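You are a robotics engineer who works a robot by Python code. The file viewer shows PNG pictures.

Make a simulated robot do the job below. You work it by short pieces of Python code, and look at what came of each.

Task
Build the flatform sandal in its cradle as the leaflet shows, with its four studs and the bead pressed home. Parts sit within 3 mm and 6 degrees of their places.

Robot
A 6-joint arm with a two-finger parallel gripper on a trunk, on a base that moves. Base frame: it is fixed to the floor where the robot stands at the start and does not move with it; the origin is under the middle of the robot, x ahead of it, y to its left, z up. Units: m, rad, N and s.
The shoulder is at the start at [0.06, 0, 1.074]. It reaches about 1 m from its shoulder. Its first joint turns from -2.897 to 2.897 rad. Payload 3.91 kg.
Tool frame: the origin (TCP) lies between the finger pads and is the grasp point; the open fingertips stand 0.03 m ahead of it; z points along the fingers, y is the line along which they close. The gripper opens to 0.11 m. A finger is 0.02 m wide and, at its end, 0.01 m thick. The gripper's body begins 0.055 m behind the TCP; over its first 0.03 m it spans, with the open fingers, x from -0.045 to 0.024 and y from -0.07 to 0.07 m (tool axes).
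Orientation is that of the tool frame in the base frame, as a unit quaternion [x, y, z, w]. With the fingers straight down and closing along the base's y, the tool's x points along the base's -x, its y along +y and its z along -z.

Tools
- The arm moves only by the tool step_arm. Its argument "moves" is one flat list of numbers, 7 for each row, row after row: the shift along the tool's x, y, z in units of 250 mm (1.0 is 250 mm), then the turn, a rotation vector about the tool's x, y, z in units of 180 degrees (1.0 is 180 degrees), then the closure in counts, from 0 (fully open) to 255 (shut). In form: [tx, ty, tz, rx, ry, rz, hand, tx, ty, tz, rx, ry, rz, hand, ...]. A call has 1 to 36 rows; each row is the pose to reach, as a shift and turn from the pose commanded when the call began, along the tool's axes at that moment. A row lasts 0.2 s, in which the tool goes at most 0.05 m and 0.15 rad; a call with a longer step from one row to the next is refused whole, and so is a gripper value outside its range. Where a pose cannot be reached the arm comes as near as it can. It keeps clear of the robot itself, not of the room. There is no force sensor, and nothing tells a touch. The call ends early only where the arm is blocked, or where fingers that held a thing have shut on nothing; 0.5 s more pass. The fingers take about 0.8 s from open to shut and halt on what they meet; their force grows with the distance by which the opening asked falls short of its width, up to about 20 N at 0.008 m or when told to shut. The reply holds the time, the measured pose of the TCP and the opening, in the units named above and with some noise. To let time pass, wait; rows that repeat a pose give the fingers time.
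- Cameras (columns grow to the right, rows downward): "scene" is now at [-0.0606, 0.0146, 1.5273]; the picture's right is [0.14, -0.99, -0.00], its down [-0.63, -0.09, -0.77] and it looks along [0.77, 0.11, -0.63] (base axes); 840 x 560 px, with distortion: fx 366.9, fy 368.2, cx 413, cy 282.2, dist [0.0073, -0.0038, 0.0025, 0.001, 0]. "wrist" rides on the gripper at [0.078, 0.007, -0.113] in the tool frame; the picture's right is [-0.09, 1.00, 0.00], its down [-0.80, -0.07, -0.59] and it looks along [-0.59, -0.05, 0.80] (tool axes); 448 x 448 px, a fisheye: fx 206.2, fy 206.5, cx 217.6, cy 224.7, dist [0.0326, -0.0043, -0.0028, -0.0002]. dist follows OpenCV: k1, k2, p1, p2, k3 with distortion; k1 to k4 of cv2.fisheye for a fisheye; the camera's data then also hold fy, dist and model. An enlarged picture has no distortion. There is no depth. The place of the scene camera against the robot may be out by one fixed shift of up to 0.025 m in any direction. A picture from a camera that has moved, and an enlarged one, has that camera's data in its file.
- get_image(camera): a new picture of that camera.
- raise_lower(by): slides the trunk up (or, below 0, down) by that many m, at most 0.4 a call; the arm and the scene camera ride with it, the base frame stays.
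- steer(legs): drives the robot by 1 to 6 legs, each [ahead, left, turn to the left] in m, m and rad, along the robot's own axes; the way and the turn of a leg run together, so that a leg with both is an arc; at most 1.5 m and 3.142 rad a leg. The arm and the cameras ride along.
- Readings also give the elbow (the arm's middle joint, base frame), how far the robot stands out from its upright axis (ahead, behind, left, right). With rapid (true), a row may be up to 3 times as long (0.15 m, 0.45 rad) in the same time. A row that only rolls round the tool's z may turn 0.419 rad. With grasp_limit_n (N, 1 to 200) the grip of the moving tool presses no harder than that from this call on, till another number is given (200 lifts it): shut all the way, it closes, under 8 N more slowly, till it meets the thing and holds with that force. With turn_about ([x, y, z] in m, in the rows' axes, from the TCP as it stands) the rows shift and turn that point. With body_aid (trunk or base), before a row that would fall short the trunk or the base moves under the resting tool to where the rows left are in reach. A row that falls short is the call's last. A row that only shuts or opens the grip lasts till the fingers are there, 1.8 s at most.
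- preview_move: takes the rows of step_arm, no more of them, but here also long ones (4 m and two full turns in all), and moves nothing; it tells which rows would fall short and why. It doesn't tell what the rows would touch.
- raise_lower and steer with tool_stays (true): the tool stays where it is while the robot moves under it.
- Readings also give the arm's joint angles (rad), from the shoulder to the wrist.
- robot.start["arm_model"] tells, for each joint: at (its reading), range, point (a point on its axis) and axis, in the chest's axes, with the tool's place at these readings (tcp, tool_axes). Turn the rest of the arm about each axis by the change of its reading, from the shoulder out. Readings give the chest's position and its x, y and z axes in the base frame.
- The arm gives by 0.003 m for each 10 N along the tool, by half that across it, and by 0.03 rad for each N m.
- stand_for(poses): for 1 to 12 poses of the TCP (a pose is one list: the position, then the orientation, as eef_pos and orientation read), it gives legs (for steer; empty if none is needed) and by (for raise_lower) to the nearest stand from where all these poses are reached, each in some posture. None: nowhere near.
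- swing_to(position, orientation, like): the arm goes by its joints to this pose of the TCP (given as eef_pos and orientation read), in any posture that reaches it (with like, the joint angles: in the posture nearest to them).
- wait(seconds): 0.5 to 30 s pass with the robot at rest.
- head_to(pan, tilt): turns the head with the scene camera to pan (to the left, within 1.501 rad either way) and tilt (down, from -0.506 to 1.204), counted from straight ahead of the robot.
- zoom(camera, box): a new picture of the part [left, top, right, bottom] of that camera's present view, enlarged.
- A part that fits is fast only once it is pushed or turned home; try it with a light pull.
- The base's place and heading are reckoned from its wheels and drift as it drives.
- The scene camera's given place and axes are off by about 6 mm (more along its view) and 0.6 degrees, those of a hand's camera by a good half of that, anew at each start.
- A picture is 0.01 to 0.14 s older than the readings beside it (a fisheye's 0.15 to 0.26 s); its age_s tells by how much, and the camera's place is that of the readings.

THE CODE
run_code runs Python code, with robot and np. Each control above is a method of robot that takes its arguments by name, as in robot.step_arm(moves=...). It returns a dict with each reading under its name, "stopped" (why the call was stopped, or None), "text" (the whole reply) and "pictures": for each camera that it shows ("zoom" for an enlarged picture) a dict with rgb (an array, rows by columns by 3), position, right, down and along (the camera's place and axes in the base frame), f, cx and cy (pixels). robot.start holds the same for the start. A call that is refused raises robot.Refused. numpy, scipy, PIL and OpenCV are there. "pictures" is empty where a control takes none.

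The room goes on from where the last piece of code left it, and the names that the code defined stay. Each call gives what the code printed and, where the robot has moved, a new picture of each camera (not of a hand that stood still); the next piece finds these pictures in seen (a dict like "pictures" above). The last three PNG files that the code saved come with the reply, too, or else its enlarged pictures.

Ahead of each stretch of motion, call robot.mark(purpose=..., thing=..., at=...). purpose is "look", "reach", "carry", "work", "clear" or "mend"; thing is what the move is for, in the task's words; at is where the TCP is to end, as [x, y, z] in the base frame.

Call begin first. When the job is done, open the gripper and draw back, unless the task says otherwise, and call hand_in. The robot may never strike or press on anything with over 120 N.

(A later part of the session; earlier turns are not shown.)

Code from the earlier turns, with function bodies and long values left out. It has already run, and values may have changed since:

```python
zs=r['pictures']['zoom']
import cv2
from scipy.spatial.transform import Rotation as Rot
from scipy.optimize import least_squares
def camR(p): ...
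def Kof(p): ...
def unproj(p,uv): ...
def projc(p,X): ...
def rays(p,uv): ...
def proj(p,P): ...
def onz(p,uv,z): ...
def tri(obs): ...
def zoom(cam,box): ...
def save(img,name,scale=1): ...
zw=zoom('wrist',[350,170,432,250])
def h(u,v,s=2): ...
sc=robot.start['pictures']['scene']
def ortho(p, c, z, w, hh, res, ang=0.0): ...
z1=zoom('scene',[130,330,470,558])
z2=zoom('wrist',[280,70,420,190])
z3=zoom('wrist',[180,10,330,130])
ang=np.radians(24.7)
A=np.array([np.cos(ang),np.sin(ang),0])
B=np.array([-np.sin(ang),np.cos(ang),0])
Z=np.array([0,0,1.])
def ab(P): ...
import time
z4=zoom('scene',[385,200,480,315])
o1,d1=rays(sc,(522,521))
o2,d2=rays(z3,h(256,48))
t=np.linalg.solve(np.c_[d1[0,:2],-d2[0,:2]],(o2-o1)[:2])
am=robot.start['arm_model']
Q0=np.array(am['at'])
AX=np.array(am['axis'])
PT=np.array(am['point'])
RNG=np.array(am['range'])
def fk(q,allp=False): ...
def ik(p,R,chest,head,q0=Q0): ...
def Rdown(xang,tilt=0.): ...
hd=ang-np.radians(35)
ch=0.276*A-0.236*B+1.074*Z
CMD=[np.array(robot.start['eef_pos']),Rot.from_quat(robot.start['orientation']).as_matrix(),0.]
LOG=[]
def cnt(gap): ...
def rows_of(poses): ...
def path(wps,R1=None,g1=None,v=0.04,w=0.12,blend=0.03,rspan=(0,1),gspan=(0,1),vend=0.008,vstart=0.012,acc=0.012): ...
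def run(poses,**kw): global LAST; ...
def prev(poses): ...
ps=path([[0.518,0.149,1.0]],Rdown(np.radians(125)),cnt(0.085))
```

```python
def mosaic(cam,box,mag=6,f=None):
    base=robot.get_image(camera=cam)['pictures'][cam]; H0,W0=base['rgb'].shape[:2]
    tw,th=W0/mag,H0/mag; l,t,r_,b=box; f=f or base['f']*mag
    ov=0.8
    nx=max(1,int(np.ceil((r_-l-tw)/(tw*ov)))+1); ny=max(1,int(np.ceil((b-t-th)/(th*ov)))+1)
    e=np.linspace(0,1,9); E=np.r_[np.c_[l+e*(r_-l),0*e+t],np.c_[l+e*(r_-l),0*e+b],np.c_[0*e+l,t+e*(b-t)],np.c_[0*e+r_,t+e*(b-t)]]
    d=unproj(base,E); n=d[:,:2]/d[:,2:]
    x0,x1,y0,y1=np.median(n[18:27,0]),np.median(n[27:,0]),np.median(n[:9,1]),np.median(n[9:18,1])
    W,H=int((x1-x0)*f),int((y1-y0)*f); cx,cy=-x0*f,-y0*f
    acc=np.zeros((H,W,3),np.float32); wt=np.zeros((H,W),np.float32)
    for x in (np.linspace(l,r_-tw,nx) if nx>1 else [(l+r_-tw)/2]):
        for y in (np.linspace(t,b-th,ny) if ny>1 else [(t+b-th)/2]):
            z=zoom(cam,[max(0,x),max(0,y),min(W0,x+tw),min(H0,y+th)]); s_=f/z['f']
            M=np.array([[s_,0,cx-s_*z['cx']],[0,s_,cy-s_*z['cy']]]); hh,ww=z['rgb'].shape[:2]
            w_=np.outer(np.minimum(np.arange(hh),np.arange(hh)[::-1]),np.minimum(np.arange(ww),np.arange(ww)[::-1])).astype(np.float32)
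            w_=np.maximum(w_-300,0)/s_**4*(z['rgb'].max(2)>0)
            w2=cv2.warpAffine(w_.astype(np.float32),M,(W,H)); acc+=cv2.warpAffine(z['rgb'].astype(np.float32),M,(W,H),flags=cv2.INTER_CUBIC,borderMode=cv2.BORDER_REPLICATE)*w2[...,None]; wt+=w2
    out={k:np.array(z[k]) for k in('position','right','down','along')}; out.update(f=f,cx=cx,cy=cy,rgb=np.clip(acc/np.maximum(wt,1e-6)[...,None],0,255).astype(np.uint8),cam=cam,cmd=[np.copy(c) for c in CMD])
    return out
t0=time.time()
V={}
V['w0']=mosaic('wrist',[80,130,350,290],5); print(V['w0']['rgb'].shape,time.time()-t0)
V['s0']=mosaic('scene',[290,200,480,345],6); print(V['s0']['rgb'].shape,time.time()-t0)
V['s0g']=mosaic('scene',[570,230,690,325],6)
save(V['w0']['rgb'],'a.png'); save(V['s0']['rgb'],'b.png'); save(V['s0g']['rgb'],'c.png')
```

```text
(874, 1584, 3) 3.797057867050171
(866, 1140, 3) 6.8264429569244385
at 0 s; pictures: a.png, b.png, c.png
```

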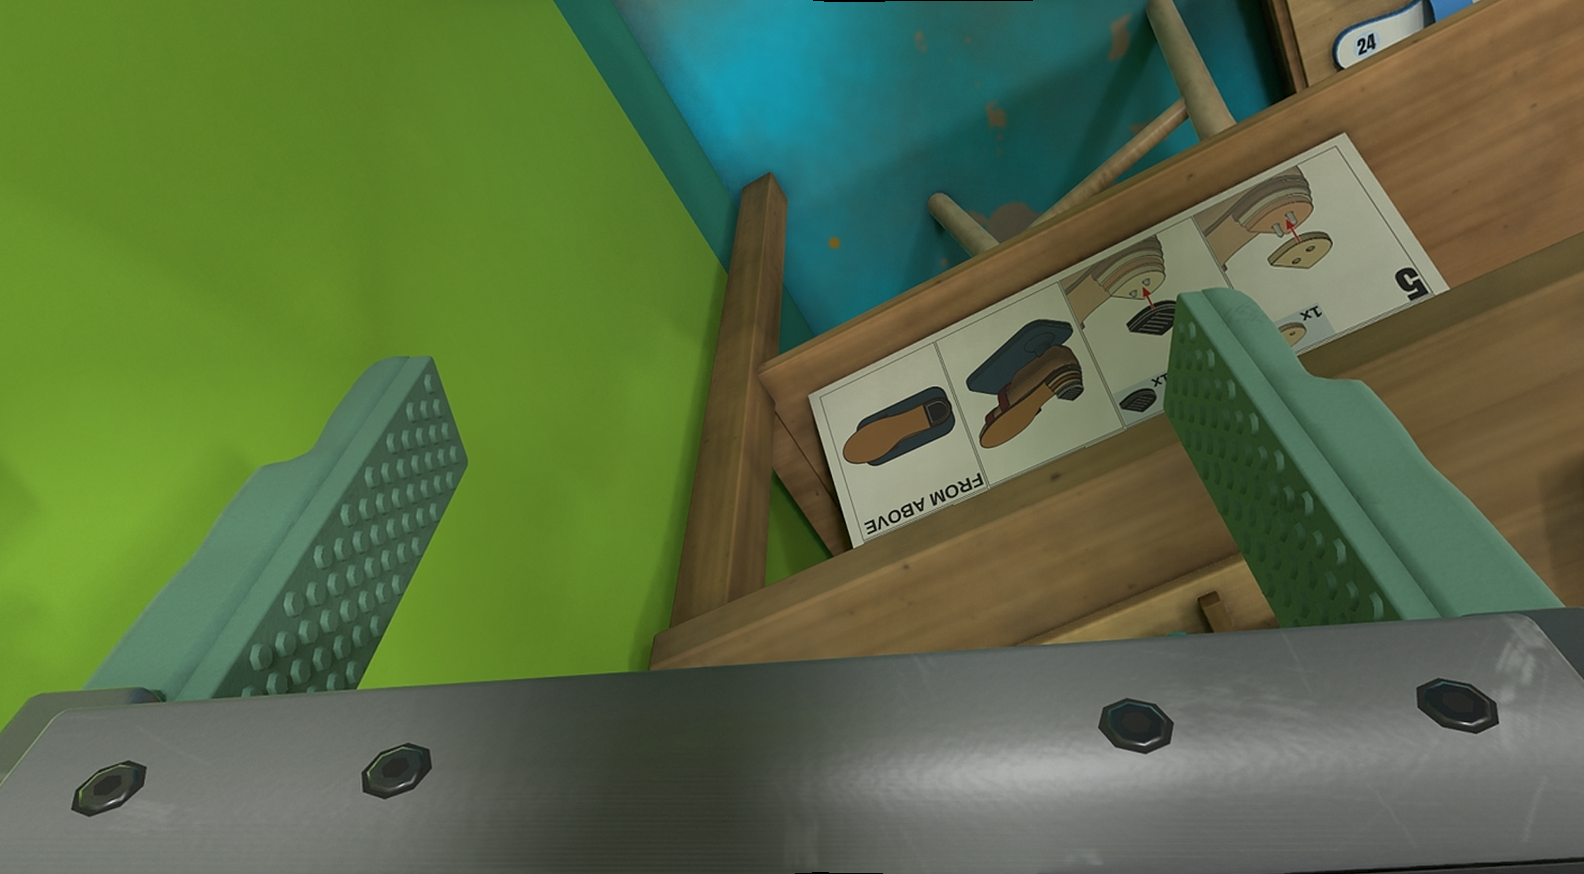

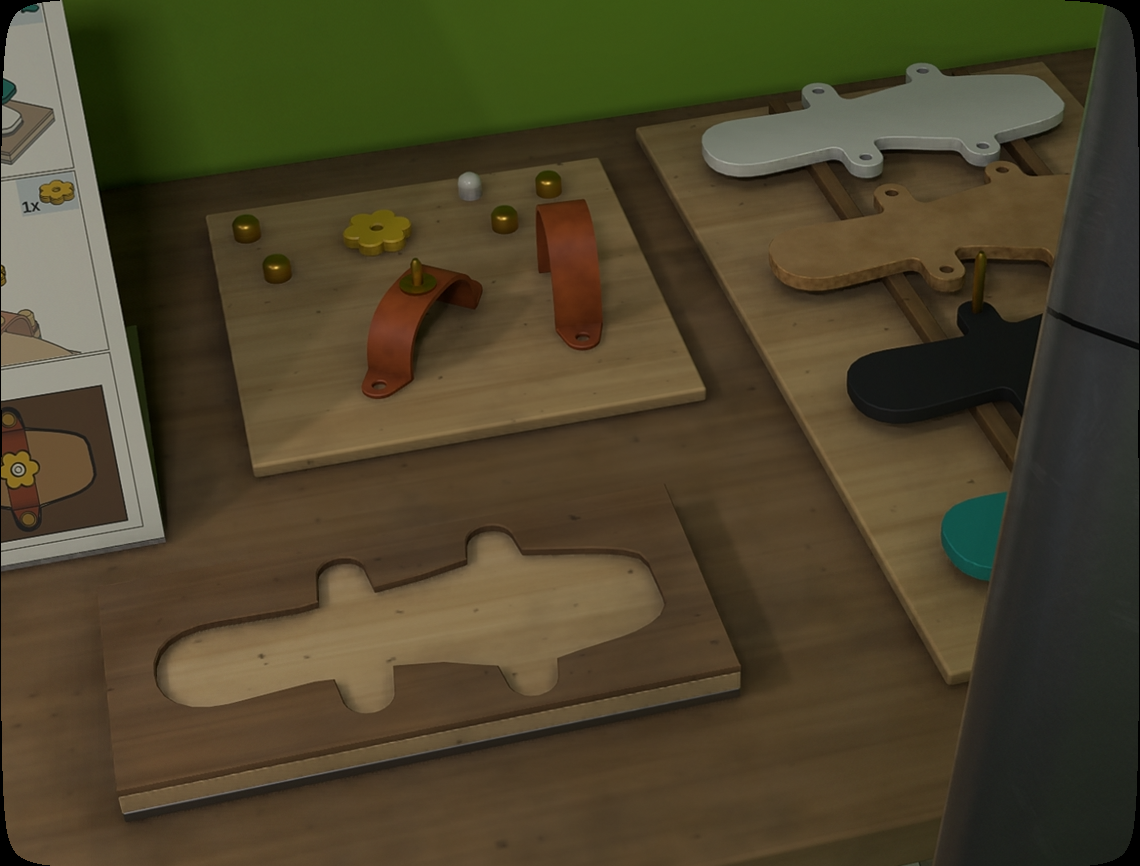

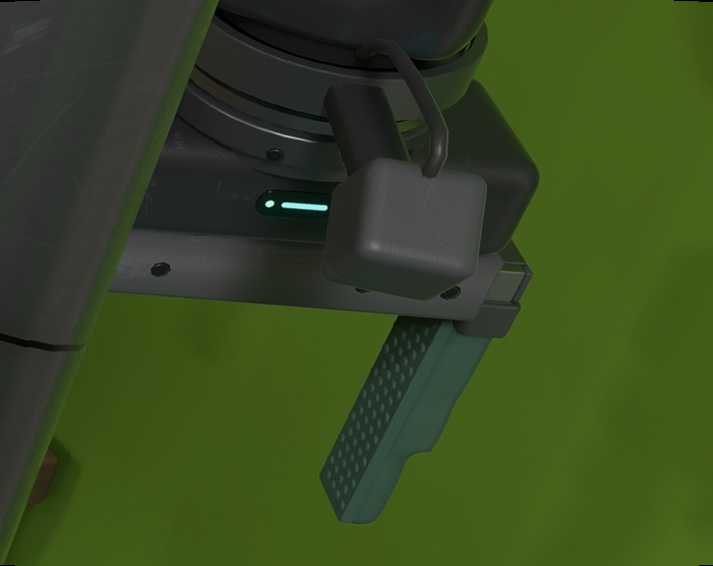

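```python
tips=np.array([[.01,-.055,.03],[-.01,-.055,.03],[.01,.055,.03],[-.01,.055,.03]])
Pw=CMD[0]+tips@CMD[1].T
print(proj(V['w0'],Pw)); print(proj(V['s0g'],Pw))
V['w0b']=mosaic('wrist',[345,165,435,290],6,f=700)
robot.mark(purpose='reach',thing='black sole',at=[0.518,0.149,1.0])
r=run(path([[0.518,0.149,1.0]],Rdown(np.radians(125)),cnt(0.088)))
print(r['text']); print({a:b for a,b in r['pictures']['wrist'].items() if a!='rgb'})
```

```text
[[ 455.8906  350.0377]
 [ 491.125   458.7658]
 [1178.8224  291.7745]
 [1163.5163  408.5058]]
[[364.892  543.5462]
 [343.5195 495.1073]
 [-35.1458 505.1783]
 [-46.7463 458.5416]]
n 13 t 4.0 stop None ab [ 0.5317 -0.0811  1.0029] err mm [-1.2  0.   2.9] rot deg [ 0.2  -0.11 -0.03] gap 0.0872
clock: 4.0
eef_pos: [0.5169, 0.1485, 1.0029]
orientation: [0.462, 0.887, 0.002, 0.0]
finger_gap: 0.0872
joint angles: [-0.45, 0.616, 0.0, 1.562, 0.002, 0.96, 1.407]
elbow: [0.2457, 0.0869, 1.4561]
joints allow a turn about the tool's z of: [1.571, -4.363]
trunk travel left (down, up): [-0.489, 0.051]
robot x, y, heading: [0.0042, 0.004, 0.004]
stands out: [0.577, 0.28, 0.28, 0.28]
chest position: [0.0013, 0.0012, 1.0744]
chest axes: [[1.0, 0.0, -0.0009], [0.0, 1.0, -0.0006], [0.0009, 0.0006, 1.0]]
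head pan, tilt: [0.143, 0.684]
Traceback (most recent call last):
  File "code14", line 8, in <module>
    print(r['text']); print({a:b for a,b in r['pictures']['wrist'].items() if a!='rgb'})
                                            ~~~~~~~~~~~~~^^^^^^^^^
KeyError: 'wrist'
at 4 s; pictures: scene, wrist, 042_zoom.png, 043_zoom.png, 044_zoom.png
```

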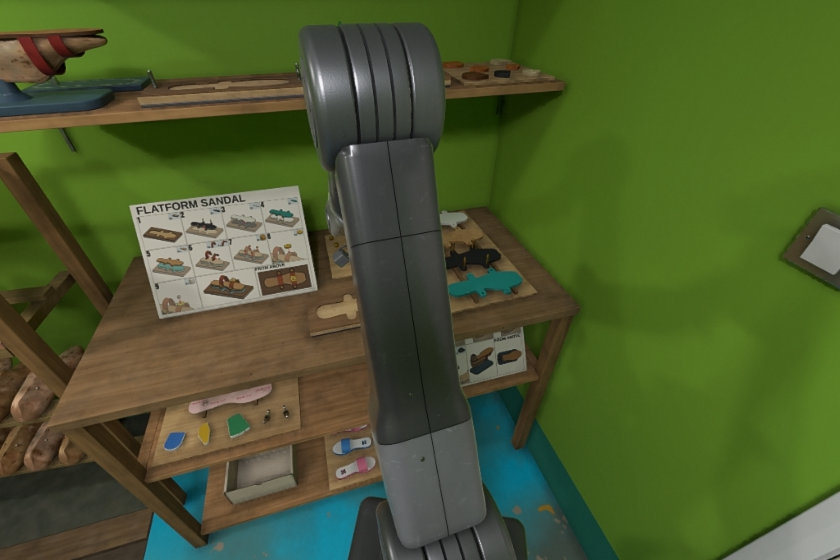

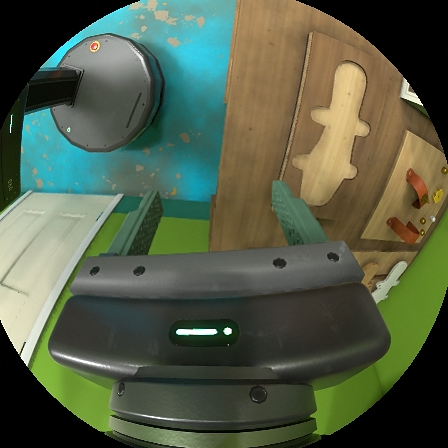

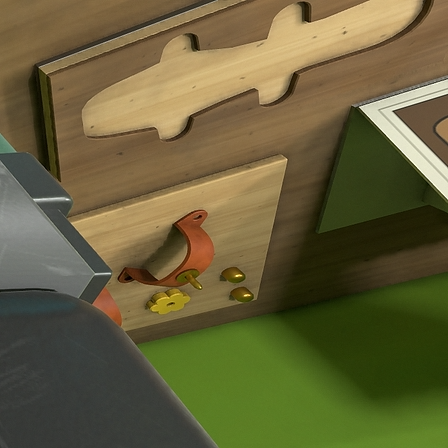

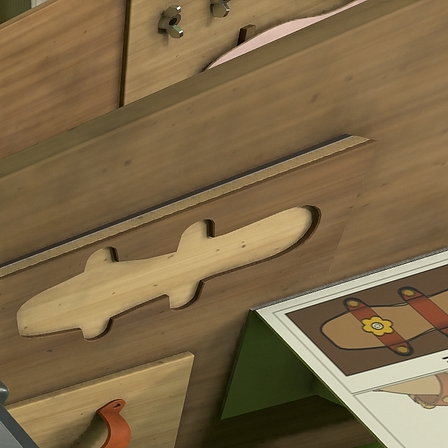

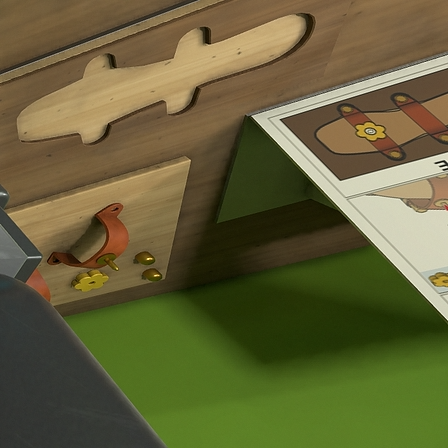

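```python
w=seen['wrist']; print({a:b for a,b in w.items() if a!='rgb'}); print(seen['scene']['position'])
print(CMD[1].T@(w['position']-CMD[0])); print(CMD[1].T@camR(w)); w0=robot.start['pictures']['wrist']; R0=Rot.from_quat([0,1,0,0]).as_matrix(); print(R0.T@camR(w0))
V['w1']=mosaic('wrist',[110,40,400,270],5,f=700)
V['w1b']=mosaic('wrist',[365,140,446,255],6,f=500)
V['s1']=mosaic('scene',[430,200,570,320],6)
save(V['w1']['rgb'],'a.png'); save(V['s1']['rgb'],'b.png'); save(V['w1b']['rgb'],'c.png'); print(V['w1']['rgb'].shape,V['w1b']['rgb'].shape)
```

```text
{'position': array([0.4766, 0.2181, 1.1162]), 'right': array([0.8658, 0.5004, 0.0045]), 'down': array([ 0.4007, -0.6986,  0.5927]), 'along': array([ 0.2997, -0.5114, -0.8053]), 'f': 206.2, 'cx': 217.6, 'cy': 224.7, 'fy': 206.5, 'dist': array([ 0.0326, -0.0043, -0.0028, -0.0002]), 'model': 'fisheye', 'age_s': 0.218}
[-0.0603  0.0165  1.5273]
[ 0.0803  0.0057 -0.1162]
[[-0.0867 -0.8021 -0.5908]
 [ 0.9962 -0.0725 -0.0478]
 [-0.0045 -0.5928  0.8054]]
[[-0.0876 -0.8013 -0.5918]
 [ 0.9962 -0.0698 -0.0529]
 [ 0.0011 -0.5941  0.8044]]
(1054, 1283, 3) (403, 515, 3)
at 4 s; pictures: a.png, b.png, c.png
```

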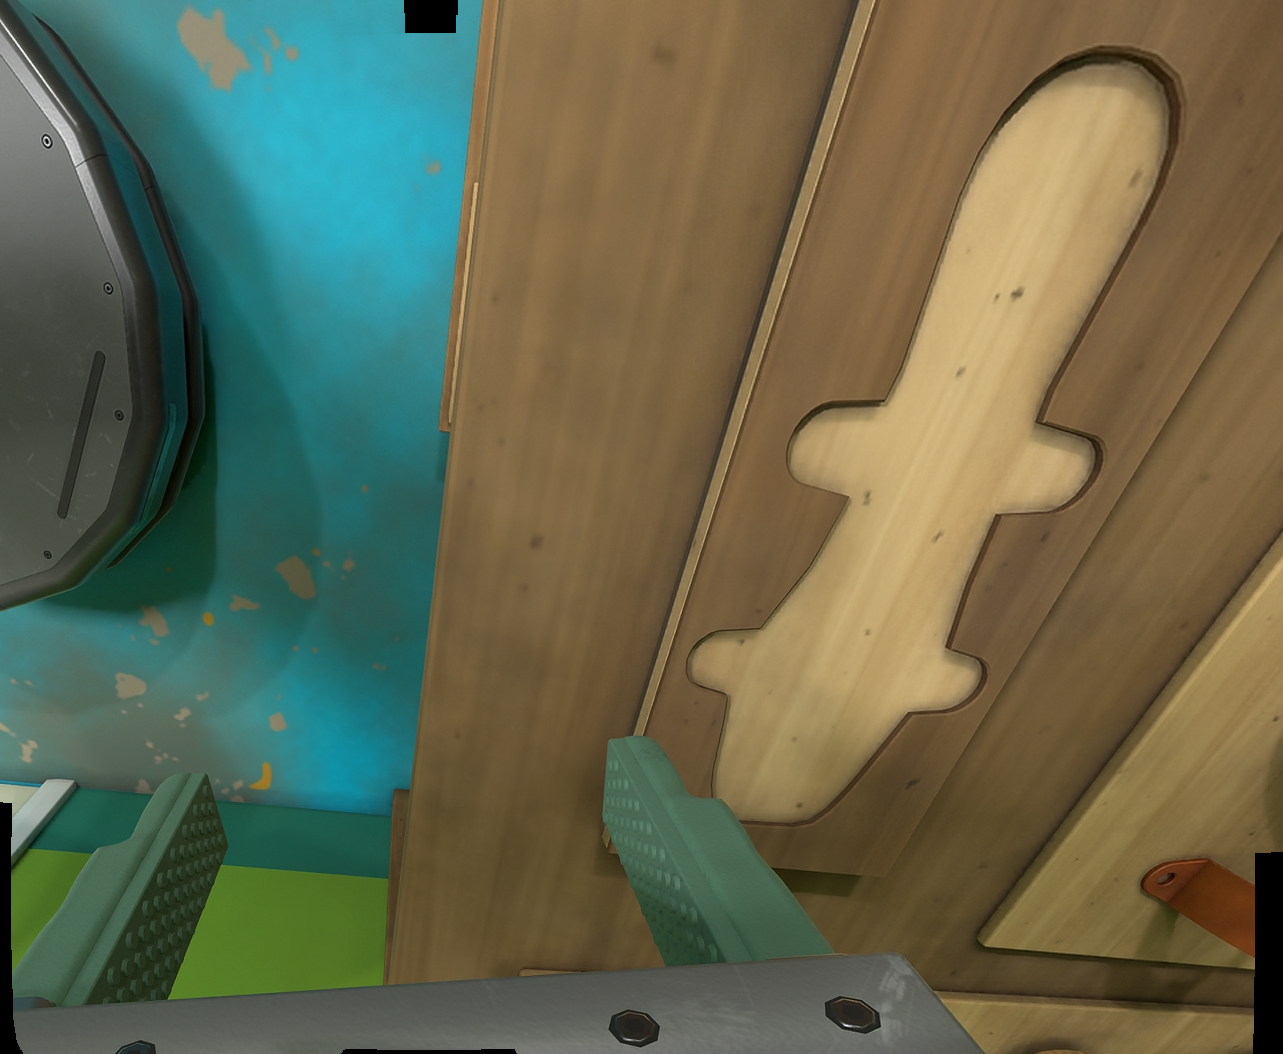

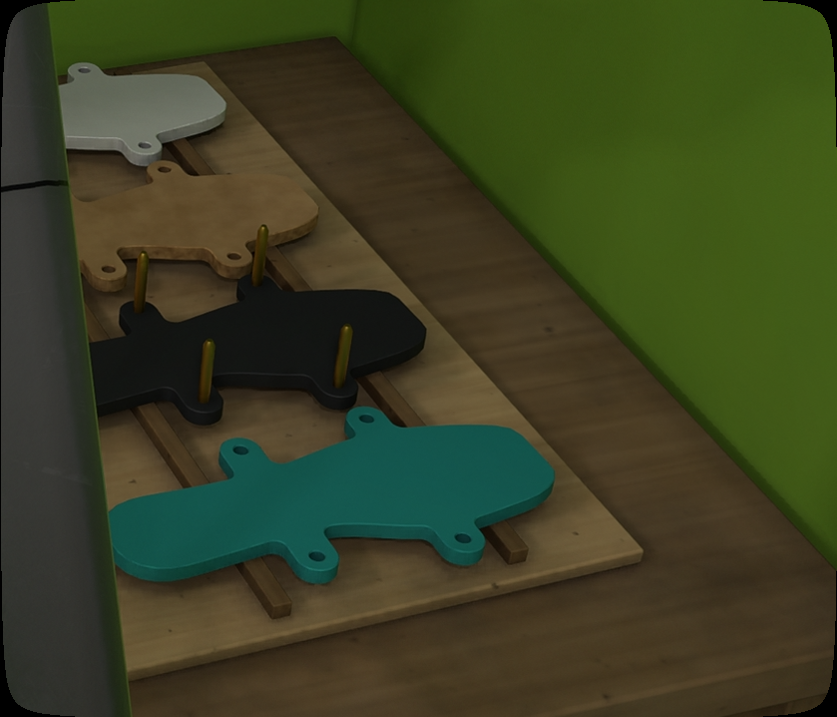

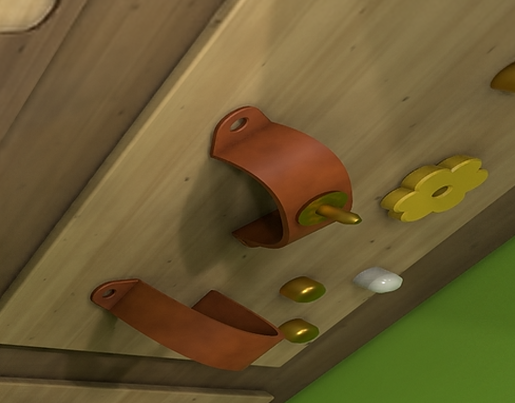

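```python
w1=V['w1']
for k,(a,b) in {'k1':((1017,293),h(556,431)),'k2':((799,805),h(122,594)),'k3':((867,632),h(297,525)),'tab':((536,541),h(325,266))}.items():
    X,e=tri([(w1,a),(zw,b)]); print(k,ab(X),e)
X,e=tri([(w1,(441,430)),(z2,h(117,713))]); print('low shelf corner',ab(X),e)
X,e=tri([(w1,(208,619)),(z3,h(116,513))]); print('floor spot',ab(X),e)
print('edge',ab(onz(w1,[(495,10),(450,440),(415,760)],0.812)))
print('stool',ab(onz(V['w0'],[(1158,0),(936,198)],0.0)))
print('wall',ab(onz(w1,[(100,788),(380,815)],0.0)))
print('black pins',ab(onz(V['s1'],[(139,310),(259,284),(206,402),(340,387)],0.84)))
print('white holes',ab(onz(V['s0'],[(818,91),(922,70),(865,157),(983,146)],0.84)))
for k,(a,b) in {'bead':((380,279),(470,186)),'st':((300,331),(549,184)),'st2':((303,289),(505,219)),'fl':((443,191),(377,228))}.items():
    X,e=tri([(V['w1b'],a),(V['s0'],b)]); print(k,ab(X),e)
```

```text
k1 [0.7076 0.0371 0.8345] [0.0002, 0.0002]
k2 [ 0.7144 -0.1411  0.836 ] [0.0003, 0.0003]
k3 [ 0.709  -0.0644  0.8356] [0.0003, 0.0003]
tab [ 0.5769 -0.0473  0.8192] [0.0002, 0.0002]
low shelf corner [ 0.565  -0.0495  0.069 ] [0.002, 0.002]
floor spot [ 0.2384 -0.3313 -0.0101] [0.0001, 0.0001]
edge [[ 0.5402  0.0836  0.812 ]
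 [ 0.5401 -0.0182  0.812 ]
 [ 0.5392 -0.1464  0.812 ]]
stool [[ 0.5952 -0.1398  0.    ]
 [ 0.6704 -0.4392  0.    ]]
wall [[ 0.026  -0.6395  0.    ]
 [ 0.5259 -0.6497  0.    ]]
black pins [[ 0.872  -0.3706  0.84  ]
 [ 0.8769 -0.4442  0.84  ]
 [ 0.7836 -0.3733  0.84  ]
 [ 0.7759 -0.4457  0.84  ]]
white holes [[ 1.1299 -0.363   0.84  ]
 [ 1.1369 -0.4358  0.84  ]
 [ 1.0443 -0.3649  0.84  ]
 [ 1.0361 -0.4383  0.84  ]]
bead [ 1.0466 -0.1254  0.8584] [0.002, 0.002]
st [ 1.0359 -0.169   0.8586] [0.0014, 0.0014]
st2 [ 1.0048 -0.1369  0.859 ] [0.0018, 0.0018]
fl [ 1.0094 -0.0666  0.8636] [0.0025, 0.0025]
at 4 s; pictures: none, as the robot has not moved
```

```python
d=0.275*A-0.24*B; v=Rot.from_euler('z',0.09).apply(d); Rh=Rot.from_euler('z',-0.18).as_matrix()
print(v, ab(d+Rh@CMD[0]))
robot.mark(purpose='reach',thing='black sole',at=[float(x) for x in d+Rh@CMD[0]])
wb=seen['wrist']
r=robot.steer(legs=[[float(v[0]),float(v[1]),-0.18]]); print(r['text'])
r2=robot.head_to(pan=0.85,tilt=0.85); print(r2['text'])
```

```text
[ 0.358  -0.0712  0.    ] [ 0.7847 -0.4152  1.    ]
clock: 6.6
eef_pos: [0.8809, -0.0512, 1.0018]
orientation: [0.539, 0.842, 0.0, 0.0]
finger_gap: 0.0872
joint angles: [-0.45, 0.616, 0.0, 1.562, 0.002, 0.962, 1.407]
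elbow: [0.6031, -0.0595, 1.4546]
trunk travel left (down, up): [-0.489, 0.051]
robot x, y, heading: [0.3424, -0.1036, -0.18]
stands out: [0.577, 0.28, 0.28, 0.28]
chest position: [0.3471, -0.104, 1.0743]
chest axes: [[0.9836, -0.1802, -0.0012], [0.1802, 0.9836, -0.0006], [0.0013, 0.0004, 1.0]]
head pan, tilt: [0.143, 0.684]
clock: 8.1
eef_pos: [0.8808, -0.051, 1.0021]
orientation: [0.539, 0.842, 0.0, 0.0]
finger_gap: 0.0872
joint angles: [-0.45, 0.616, 0.0, 1.562, 0.002, 0.96, 1.407]
elbow: [0.6031, -0.0595, 1.4546]
trunk travel left (down, up): [-0.489, 0.051]
robot x, y, heading: [0.3425, -0.1036, -0.18]
stands out: [0.577, 0.28, 0.28, 0.28]
chest position: [0.347, -0.1039, 1.0743]
chest axes: [[0.9836, -0.1801, -0.001], [0.1801, 0.9836, -0.0007], [0.0011, 0.0005, 1.0]]
head pan, tilt: [0.848, 0.85]
at 8 s; pictures: scene, wrist
```

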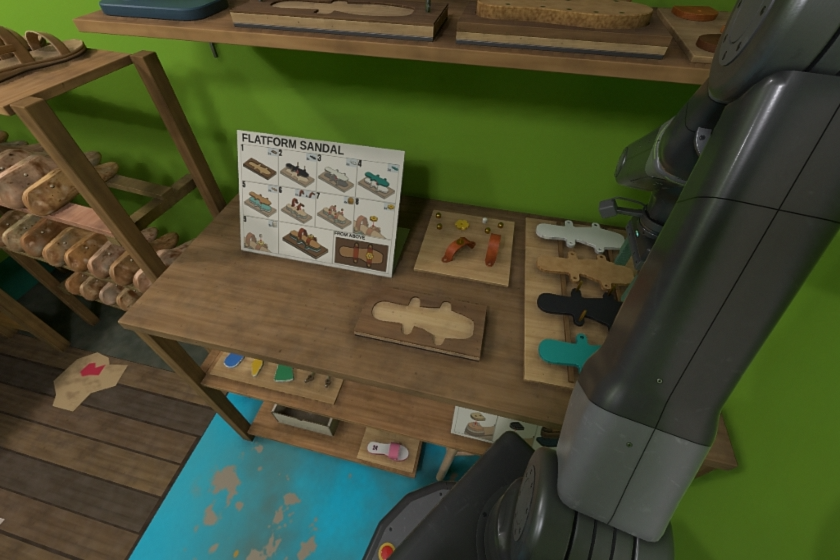

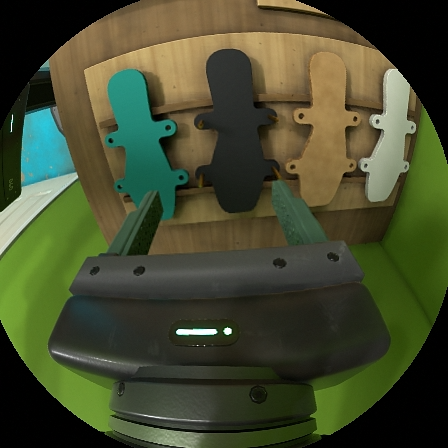

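```python
wa=seen['wrist']; dR=camR(wa)@camR(wb).T; yaw=Rot.from_matrix(dR).as_rotvec(); print(yaw)
Ry=Rot.from_euler('z',yaw[2]).as_matrix()
CMD[0]=wa['position']+Ry@(CMD[0]-wb['position']); CMD[1]=Ry@CMD[1]; print(CMD)
V['w2']=mosaic('wrist',[75,25,425,255],5,f=700)
V['s2']=mosaic('scene',[345,195,650,390],6)
print(V['w2']['rgb'].shape,V['s2']['rgb'].shape, ab(V['s2']['position']))
save(V['w2']['rgb'],'a.png'); save(V['s2']['rgb'],'b.png')
```

```text
[-0.0015  0.0022 -0.182 ]
[array([ 0.8825, -0.0518,  0.9985]), array([[-0.4159,  0.9094,  0.    ],
       [ 0.9094,  0.4159,  0.    ],
       [ 0.    ,  0.    , -1.    ]]), 51.000000000000014]
(1207, 1758, 3) (1163, 1823, 3) [ 0.2285 -0.1184  1.51  ]
at 8 s; pictures: a.png, b.png
```

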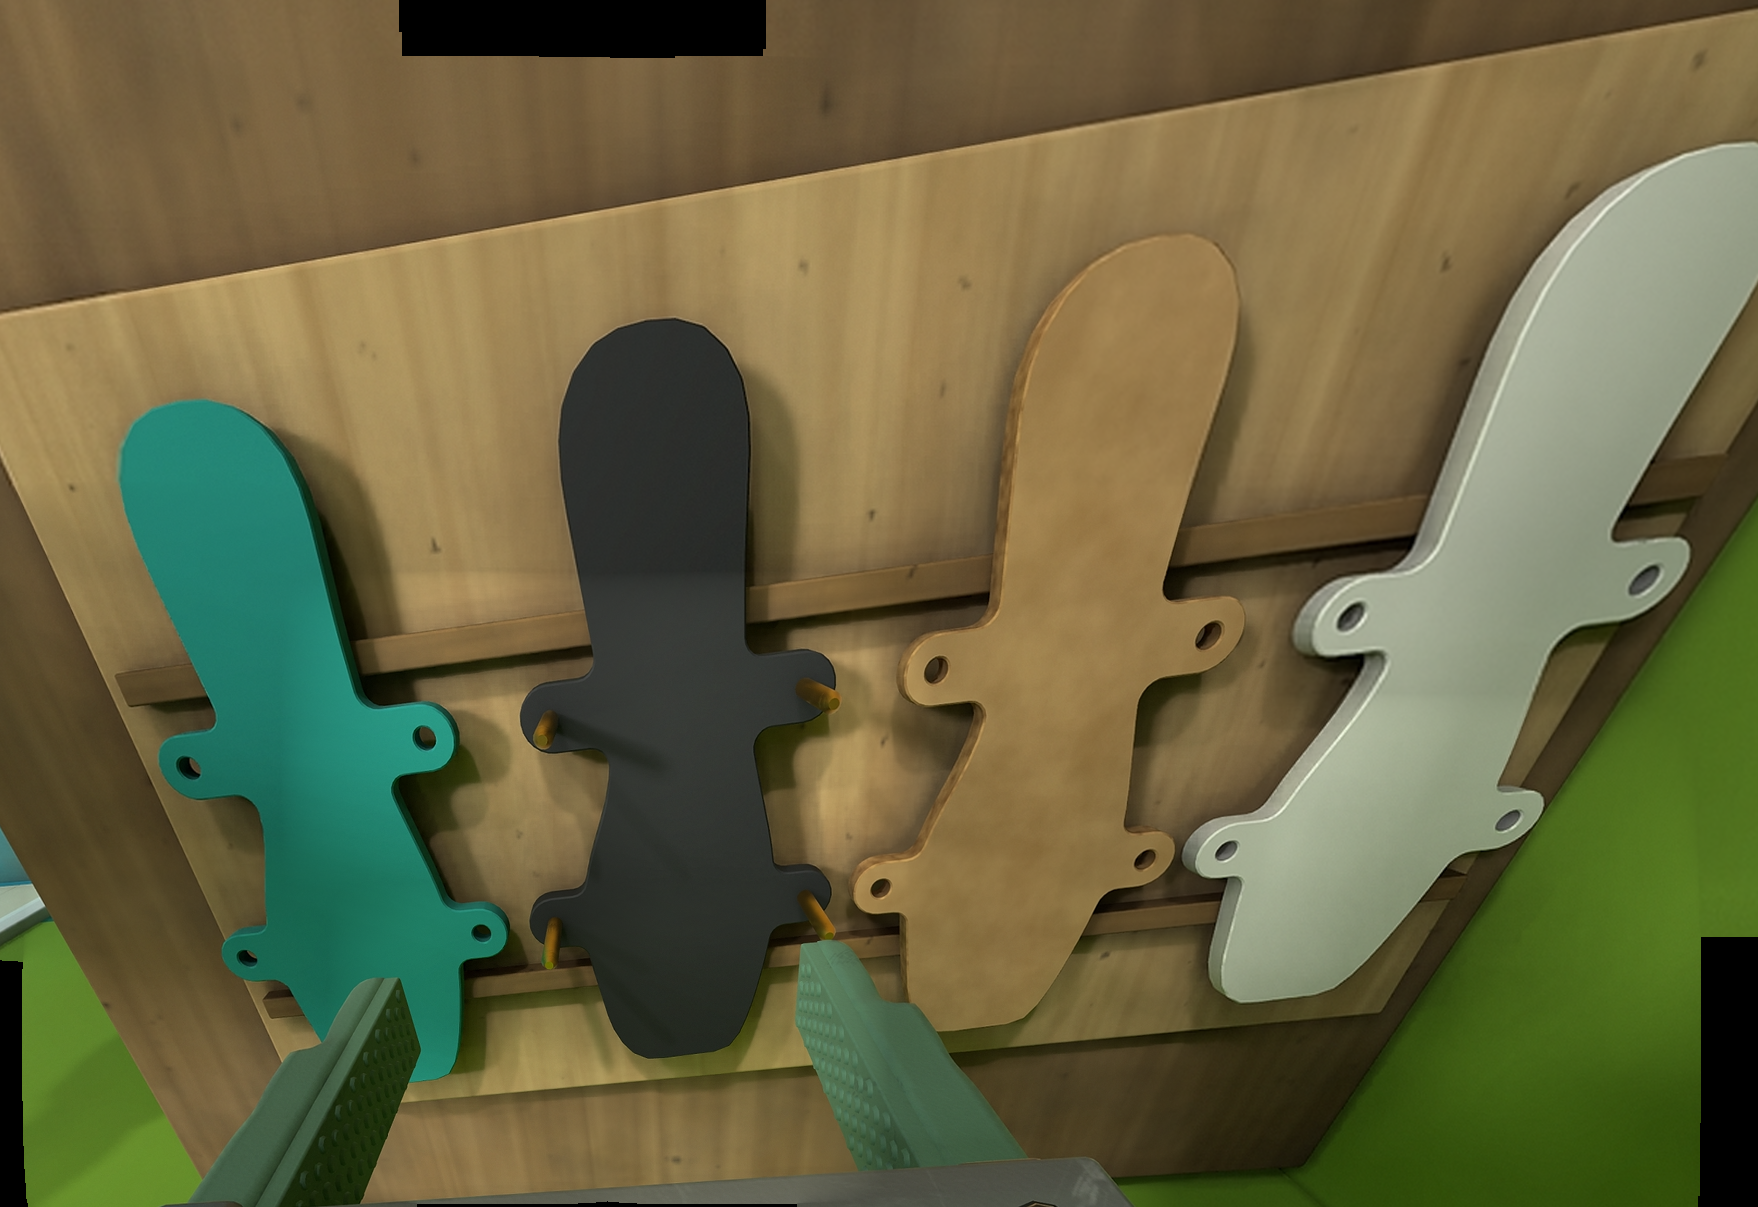

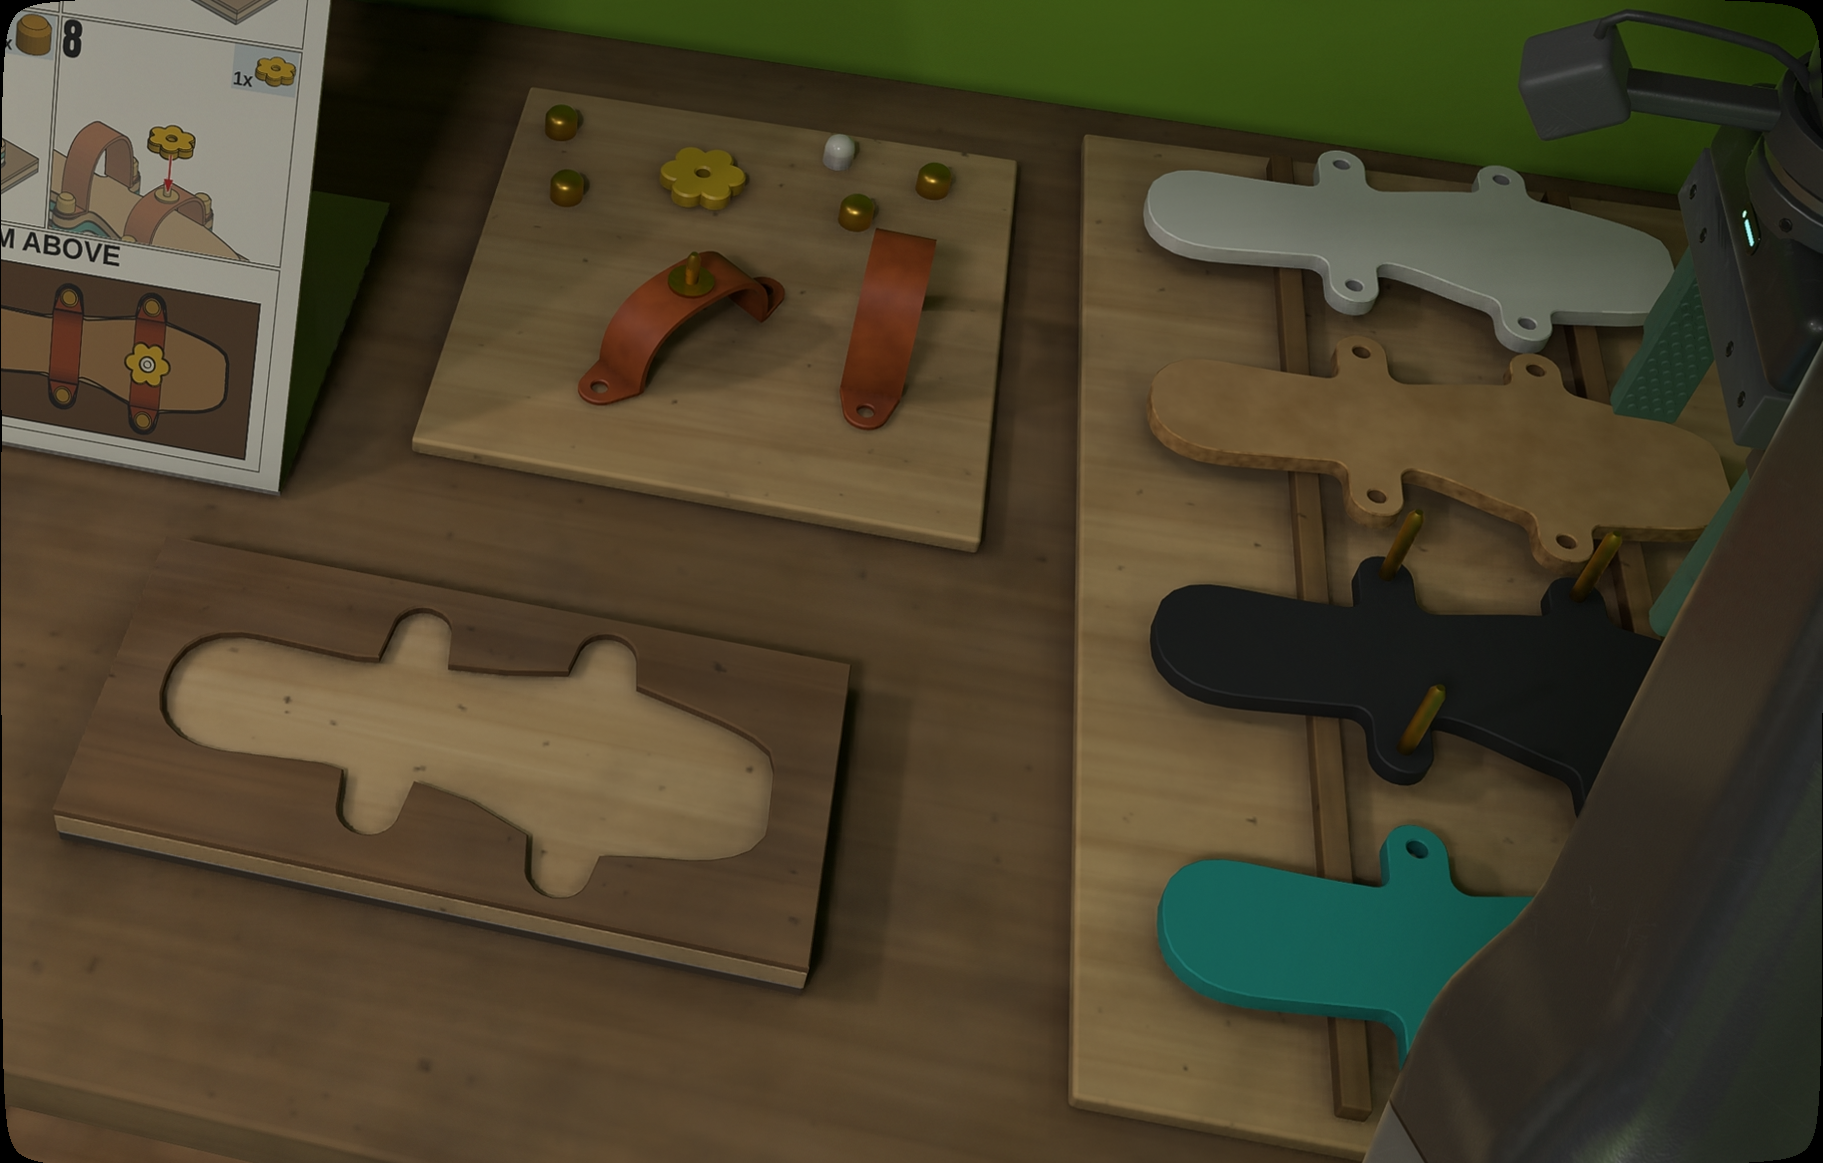

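```python
zw['cam']='wrist'; V['zw']=zw
PRE={'w0','w0b','zw','w1','w1b','s0','s1','s0g'}
def blob(p,uv,r=7):
    g=cv2.cvtColor(p['rgb'],cv2.COLOR_RGB2GRAY); u,v=int(round(uv[0])),int(round(uv[1])); R=3*r
    g=cv2.copyMakeBorder(g,R,R,R,R,cv2.BORDER_REPLICATE)[v:v+2*R+1,u:u+2*R+1]
    d=cv2.medianBlur(g,4*r+1).astype(np.float32)-cv2.GaussianBlur(g.astype(np.float32),(0,0),1.0)
    Y,X=np.mgrid[-R:R+1,-R:R+1]; c=np.zeros(2)
    for i in range(4):
        m=(np.hypot(X-c[0],Y-c[1])<=r); w=np.maximum(d-0.35*d[m].max(),0)*m; c=np.array([(w*X).sum(),(w*Y).sum()])/max(w.sum(),1e-9)
    return np.array([u,v])+c
OBS={}
def add(name,ref=0,**kw):
    for k,uv in kw.items():
        if k=='zw': uv=h(*uv)
        OBS.setdefault(name,{})[k]=blob(V[k],uv,4 if k=='zw' else ref) if ref else np.array(uv,float)
add('k1',7,w1=(1017,293),s2=(288,699),s0=(262,657),zw=(556,431))
add('k5',7,w1=(961,372),s2=(333,722),s0=(307,657),zw=(495,429))
add('k6',7,w1=(938,537),s2=(462,707),s0=(400,611))
add('k7',8,w1=(867,497),s2=(420,769))
add('k3',7,w1=(867,632),s2=(546,743),s0=(476,610),zw=(297,525))
add('k8',7,w1=(794,739),s2=(661,787),s0=(576,605),zw=(191,548))
add('k2',6,w1=(799,805),s2=(750,769),s0=(631,571),zw=(122,594))
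add('c1',9,w1=(912,784),s2=(719,666),s0=(574,517),zw=(171,638))
add('c2',7,s2=(793,920),s0=(715,642),zw=(70,527))
add('c3',7,w1=(1044,537),s2=(470,627))
add('cr1',w1=(885,401),s2=(342,767),s0=(334,680)); add('cr2',w1=(848,497),s2=(414,783),s0=(394,665)); add('cr3',w1=(761,628),s2=(527,834),s0=(499,666)); add('cr4',w1=(726,694),s2=(599,856),s0=(558,657))
add('t1',9,w1=(536,541),s2=(424,1066),s0=(502,844),zw=(325,266))
add('t2',10,w2=(826,100),s2=(1040,558),s0=(778,415))
add('p1',9,w2=(434,546),s2=(1252,820)); add('p2',6,w2=(72,487),s2=(1185,1068)); add('p3',8,w2=(803,266),s2=(1116,589)); add('p4',8,w2=(964,283),s2=(1140,492))
add('G_HF',w2=(424,737),s2=(1417,849),s1=(240,450)); add('G_HN',w2=(188,767),s1=(317,556)); add('G_TF',w2=(481,932),s1=(366,418)); add('G_TN',w2=(247,957),s1=(462,538))
add('T_HN',w2=(936,669),s2=(1377,496),s0=(946,269),s1=(108,269)); add('T_HF',w2=(1209,634),s2=(1361,351),s0=(891,193)); add('T_TN',w2=(880,888),s2=(1566,541),s1=(233,256)); add('T_TF',w2=(1145,857),s2=(1535,370),s0=(1002,170),s1=(164,169))
add('W_HN',w2=(1351,616),s2=(1353,285),s0=(865,157)); add('W_HF',w2=(1645,579),s2=(1341,164),s0=(818,91)); add('W_TN',w2=(1226,850),s2=(1527,324),s0=(983,146),s1=(145,146)); add('W_TF',w2=(1509,819),s2=(1501,179),s0=(922,70),s1=(84,70))
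add('sA',w1=(1166,879),w1b=(238,125),s2=(599,386),s0=(378,385),zw=(304,747)); add('sB',w1b=(108,294),s2=(865,410),s0=(584,337)); add('fl',w1b=(443,191),s2=(703,173),s0=(377,228))
# nominal mount (tool->camera)
RM=R0.T@camR(w0); PM=np.array([0.078,0.007,-0.113])
def toolpose(p):
    R=camR(p)@RM.T; return p['position']-R@PM,R
# finger corner observations: (view, wrist view of same moment, gap, sx, sy, uv)
FO=[('w0','w0',.11,1,-1,(432,357)),('w0','w0',.11,-1,-1,(467,462)),('w0','w0',.11,1,1,(1178,294)),('w0','w0',.11,-1,1,(1165,412)),
    ('w1','w1',.0872,1,-1,(207,773)),('w1','w1',.0872,-1,-1,(228,846)),('w1','w1',.0872,1,1,(609,740)),('w1','w1',.0872,-1,1,(603,818)),
    ('s0g','w0',.11,1,-1,(340,520)),('s0g','w0',.11,-1,-1,(320,477)),('s2','w2',.0872,1,1,(1616,413))]
PLANES={'k':None,'c':None,'t':None,'p':None,'G':None,'T':None,'W':None}
CAL=np.zeros(21); DV={}; PTS={}
def corr(k,cal=None,dv=None):
    p=V[k] if isinstance(k,str) else k; cal=CAL if cal is None else cal; R=camR(p); o=np.array(p['position'],float)
    pre=isinstance(k,str) and k in PRE
    if p['cam']=='wrist': o=o+R@cal[0:3]; R=R@Rot.from_rotvec(cal[3:6]).as_matrix()
    else:
        o=o+R@cal[6:9]+(cal[12:15] if pre else Rh@cal[12:15]); R=R@Rot.from_rotvec(cal[9:12]).as_matrix()
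    if pre:
        Rz=Rot.from_euler('z',cal[17]).as_matrix(); o=Rz@o+[cal[15],cal[16],0]; R=Rz@R
    if dv is None and isinstance(k,str): dv=DV.get(GRP.get(k,k))
    if dv is not None: o=o+dv[:3]; R=Rot.from_rotvec(dv[3:]).as_matrix()@R
    q=dict(p); q.update(position=o,right=R[:,0],down=R[:,1],along=R[:,2]); return q
GRP={'zw':'w0','w0b':'w0','w1b':'w1','s0g':'s0'}
def BA(verbose=True,sp=0.0003,sr=0.0005):
    global CAL,DV,PTS,ZP
    names=[n for n in OBS if len(OBS[n])>1]; views=sorted({k for n in names for k in OBS[n]}|{f[0] for f in FO}); grps=sorted({GRP.get(k,k) for k in views})
    X0=np.array([PTS[n] if n in PTS else tri([(corr(k),uv) for k,uv in OBS[n].items()])[0] for n in names])
    per={k:([i for i,n in enumerate(names) if k in OBS[n]],np.array([OBS[n][k] for n in names if k in OBS[n]])) for k in views}
    pl={c:[i for i,n in enumerate(names) if n[0]==c] for c in PLANES}
    sig=np.r_[[.003]*3,[.006]*3,[.006]*3,[.011]*3,[.012]*3,.01,.01,.01,.002,.0005,.0005]
    def res(x,det=False):
        cal=x[:21]; dv=dict(zip(grps,x[21:21+6*len(grps)].reshape(-1,6))); X=x[21+6*len(grps):].reshape(-1,3); out=[cal/sig]; C={k:corr(k,cal,dv[GRP.get(k,k)]) for k in views}; D={}
        for g in grps: out.append(dv[g]/np.r_[[sp]*3,[sr]*3])
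        for k,(ii,uv) in per.items():
            if len(ii): e=proj(C[k],X[ii])-uv; out.append(e.ravel()/0.7); D[k]=(ii,e)
        fe=[]
        for k,kw,gap,sx,sy,uv in FO:
            pt,Rt=toolpose(V[kw]); P=pt+Rt@np.array([sx*(.01+cal[19]),sy*(gap/2+cal[18]),.03+cal[20]])
            c=corr(V[k],cal) if V[k]['cam']=='wrist' else C[k]
            if V[k]['cam']!='wrist' and k in PRE: P=Rot.from_euler('z',cal[17]).apply(P)+[cal[15],cal[16],0]
            e=proj(c,P)[0]-uv; out.append(e/1.2); fe.append(e)
        for c,ii in pl.items():
            if ii: out.append((X[ii,2]-X[ii,2].mean())/0.0001)
        return (D,fe) if det else np.concatenate(out)
    x0=np.r_[CAL,np.concatenate([DV.get(g,np.zeros(6)) for g in grps]),X0.ravel()]
    s=least_squares(res,x0,loss='soft_l1',f_scale=2.,x_scale=1e-3,max_nfev=40); x=s.x; CAL=x[:21]; DV=dict(zip(grps,x[21:21+6*len(grps)].reshape(-1,6))); X=x[21+6*len(grps):].reshape(-1,3); PTS.update(zip(names,X))
    ZP={c:float(X[ii,2].mean()) for c,ii in pl.items() if ii}; sd=np.sqrt(np.diag(np.linalg.inv(s.jac.T@s.jac)))
    D,fe=res(x,True)
    if verbose:
        print('cal',np.round(CAL*1000,1)); print('sd ',np.round(sd[:21]*1000,1)); print('planes',{k:round(v,4) for k,v in ZP.items()})
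        for k,(ii,e) in D.items(): print(k,len(ii),'rms %.2f'%np.sqrt((e**2).mean()),np.round(DV[GRP.get(k,k)]*1000,1),[(names[i],np.round(x_,1)) for i,x_ in zip(ii,e) if np.hypot(*x_)>2])
        print('fingers',np.round(fe,1).tolist())
BA()
for n in PTS:
    if n[0] in 'GTWsf': print(n,ab(PTS[n]))
```

```text
cal [ 1.2  0.3  2.1  1.8  0.7 -0.   1.3  4.  -4.7  0.1  2.9  4.4  0.6 -2.5  0.6 -5.2 -2.1  1.8  0.9 -0.3 -0. ]
sd  [0.2 0.4 1.2 1.5 1.2 1.1 2.1 4.1 4.  1.  1.5 1.1 1.5 1.8 5.7 0.9 0.8 0.7 0.4 0.1 0.5]
planes {'k': 0.8359, 'c': 0.8406, 't': 0.8193, 'p': 0.8279, 'G': 0.846, 'T': 0.8466, 'W': 0.8465}
s0 24 rms 6.50 [ 0.  -0.   0.  -0.1  0.1  0.1] [('t2', array([-37. , -25.2])), ('sA', array([ 2.5, -0.4]))]
s1 9 rms 0.35 [-0.   0.  -0.   0.1  0.1  0.1] []
s2 32 rms 3.36 [ 0.  -0.   0.   0.  -0.2 -0.3] [('p3', array([ 12. , -23.7]))]
w1 15 rms 53.98 [ 0.  -0.  -1.5 -0.2  1.   0. ] [('sA', array([ 178.7, -235.5]))]
w1b 3 rms 1.40 [ 0.  -0.  -1.5 -0.2  1.   0. ] [('sA', array([-2.2,  0.4])), ('fl', array([-2.6,  0.3]))]
w2 17 rms 0.35 [-0.1  0.2  0.4  0.2 -0.1  0.2] []
zw 9 rms 3.92 [ 0.1  0.   0.3  0.6 -0.4 -0.1] [('k5', array([ 6.9, 15.1]))]
fingers [[-0.1, -1.2], [1.1, 0.5], [0.6, 1.9], [-1.4, -1.4], [-0.8, -0.0], [-0.6, -0.1], [0.7, 0.6], [0.3, -0.1], [0.1, 0.5], [-0.1, -2.5], [-1.2, 0.6]]
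G_HF [ 0.7211 -0.3739  0.846 ]
G_HN [ 0.6361 -0.3759  0.846 ]
G_TF [ 0.7269 -0.4457  0.846 ]
G_TN [ 0.6283 -0.4478  0.8459]
T_HN [ 0.8927 -0.3689  0.8466]
T_HF [ 0.9779 -0.3668  0.8466]
T_TN [ 0.8847 -0.4411  0.8466]
T_TF [ 0.9832 -0.4385  0.8466]
W_HN [ 1.0207 -0.3658  0.8465]
W_HF [ 1.1059 -0.364   0.8465]
W_TN [ 1.0126 -0.4382  0.8464]
W_TF [ 1.1119 -0.4359  0.8465]
sA [ 0.8947 -0.0501  0.8336]
sB [ 0.9068 -0.1633  0.8337]
fl [ 1.0404 -0.0728  0.8397]
at 8 s; pictures: none, as the robot has not moved
```

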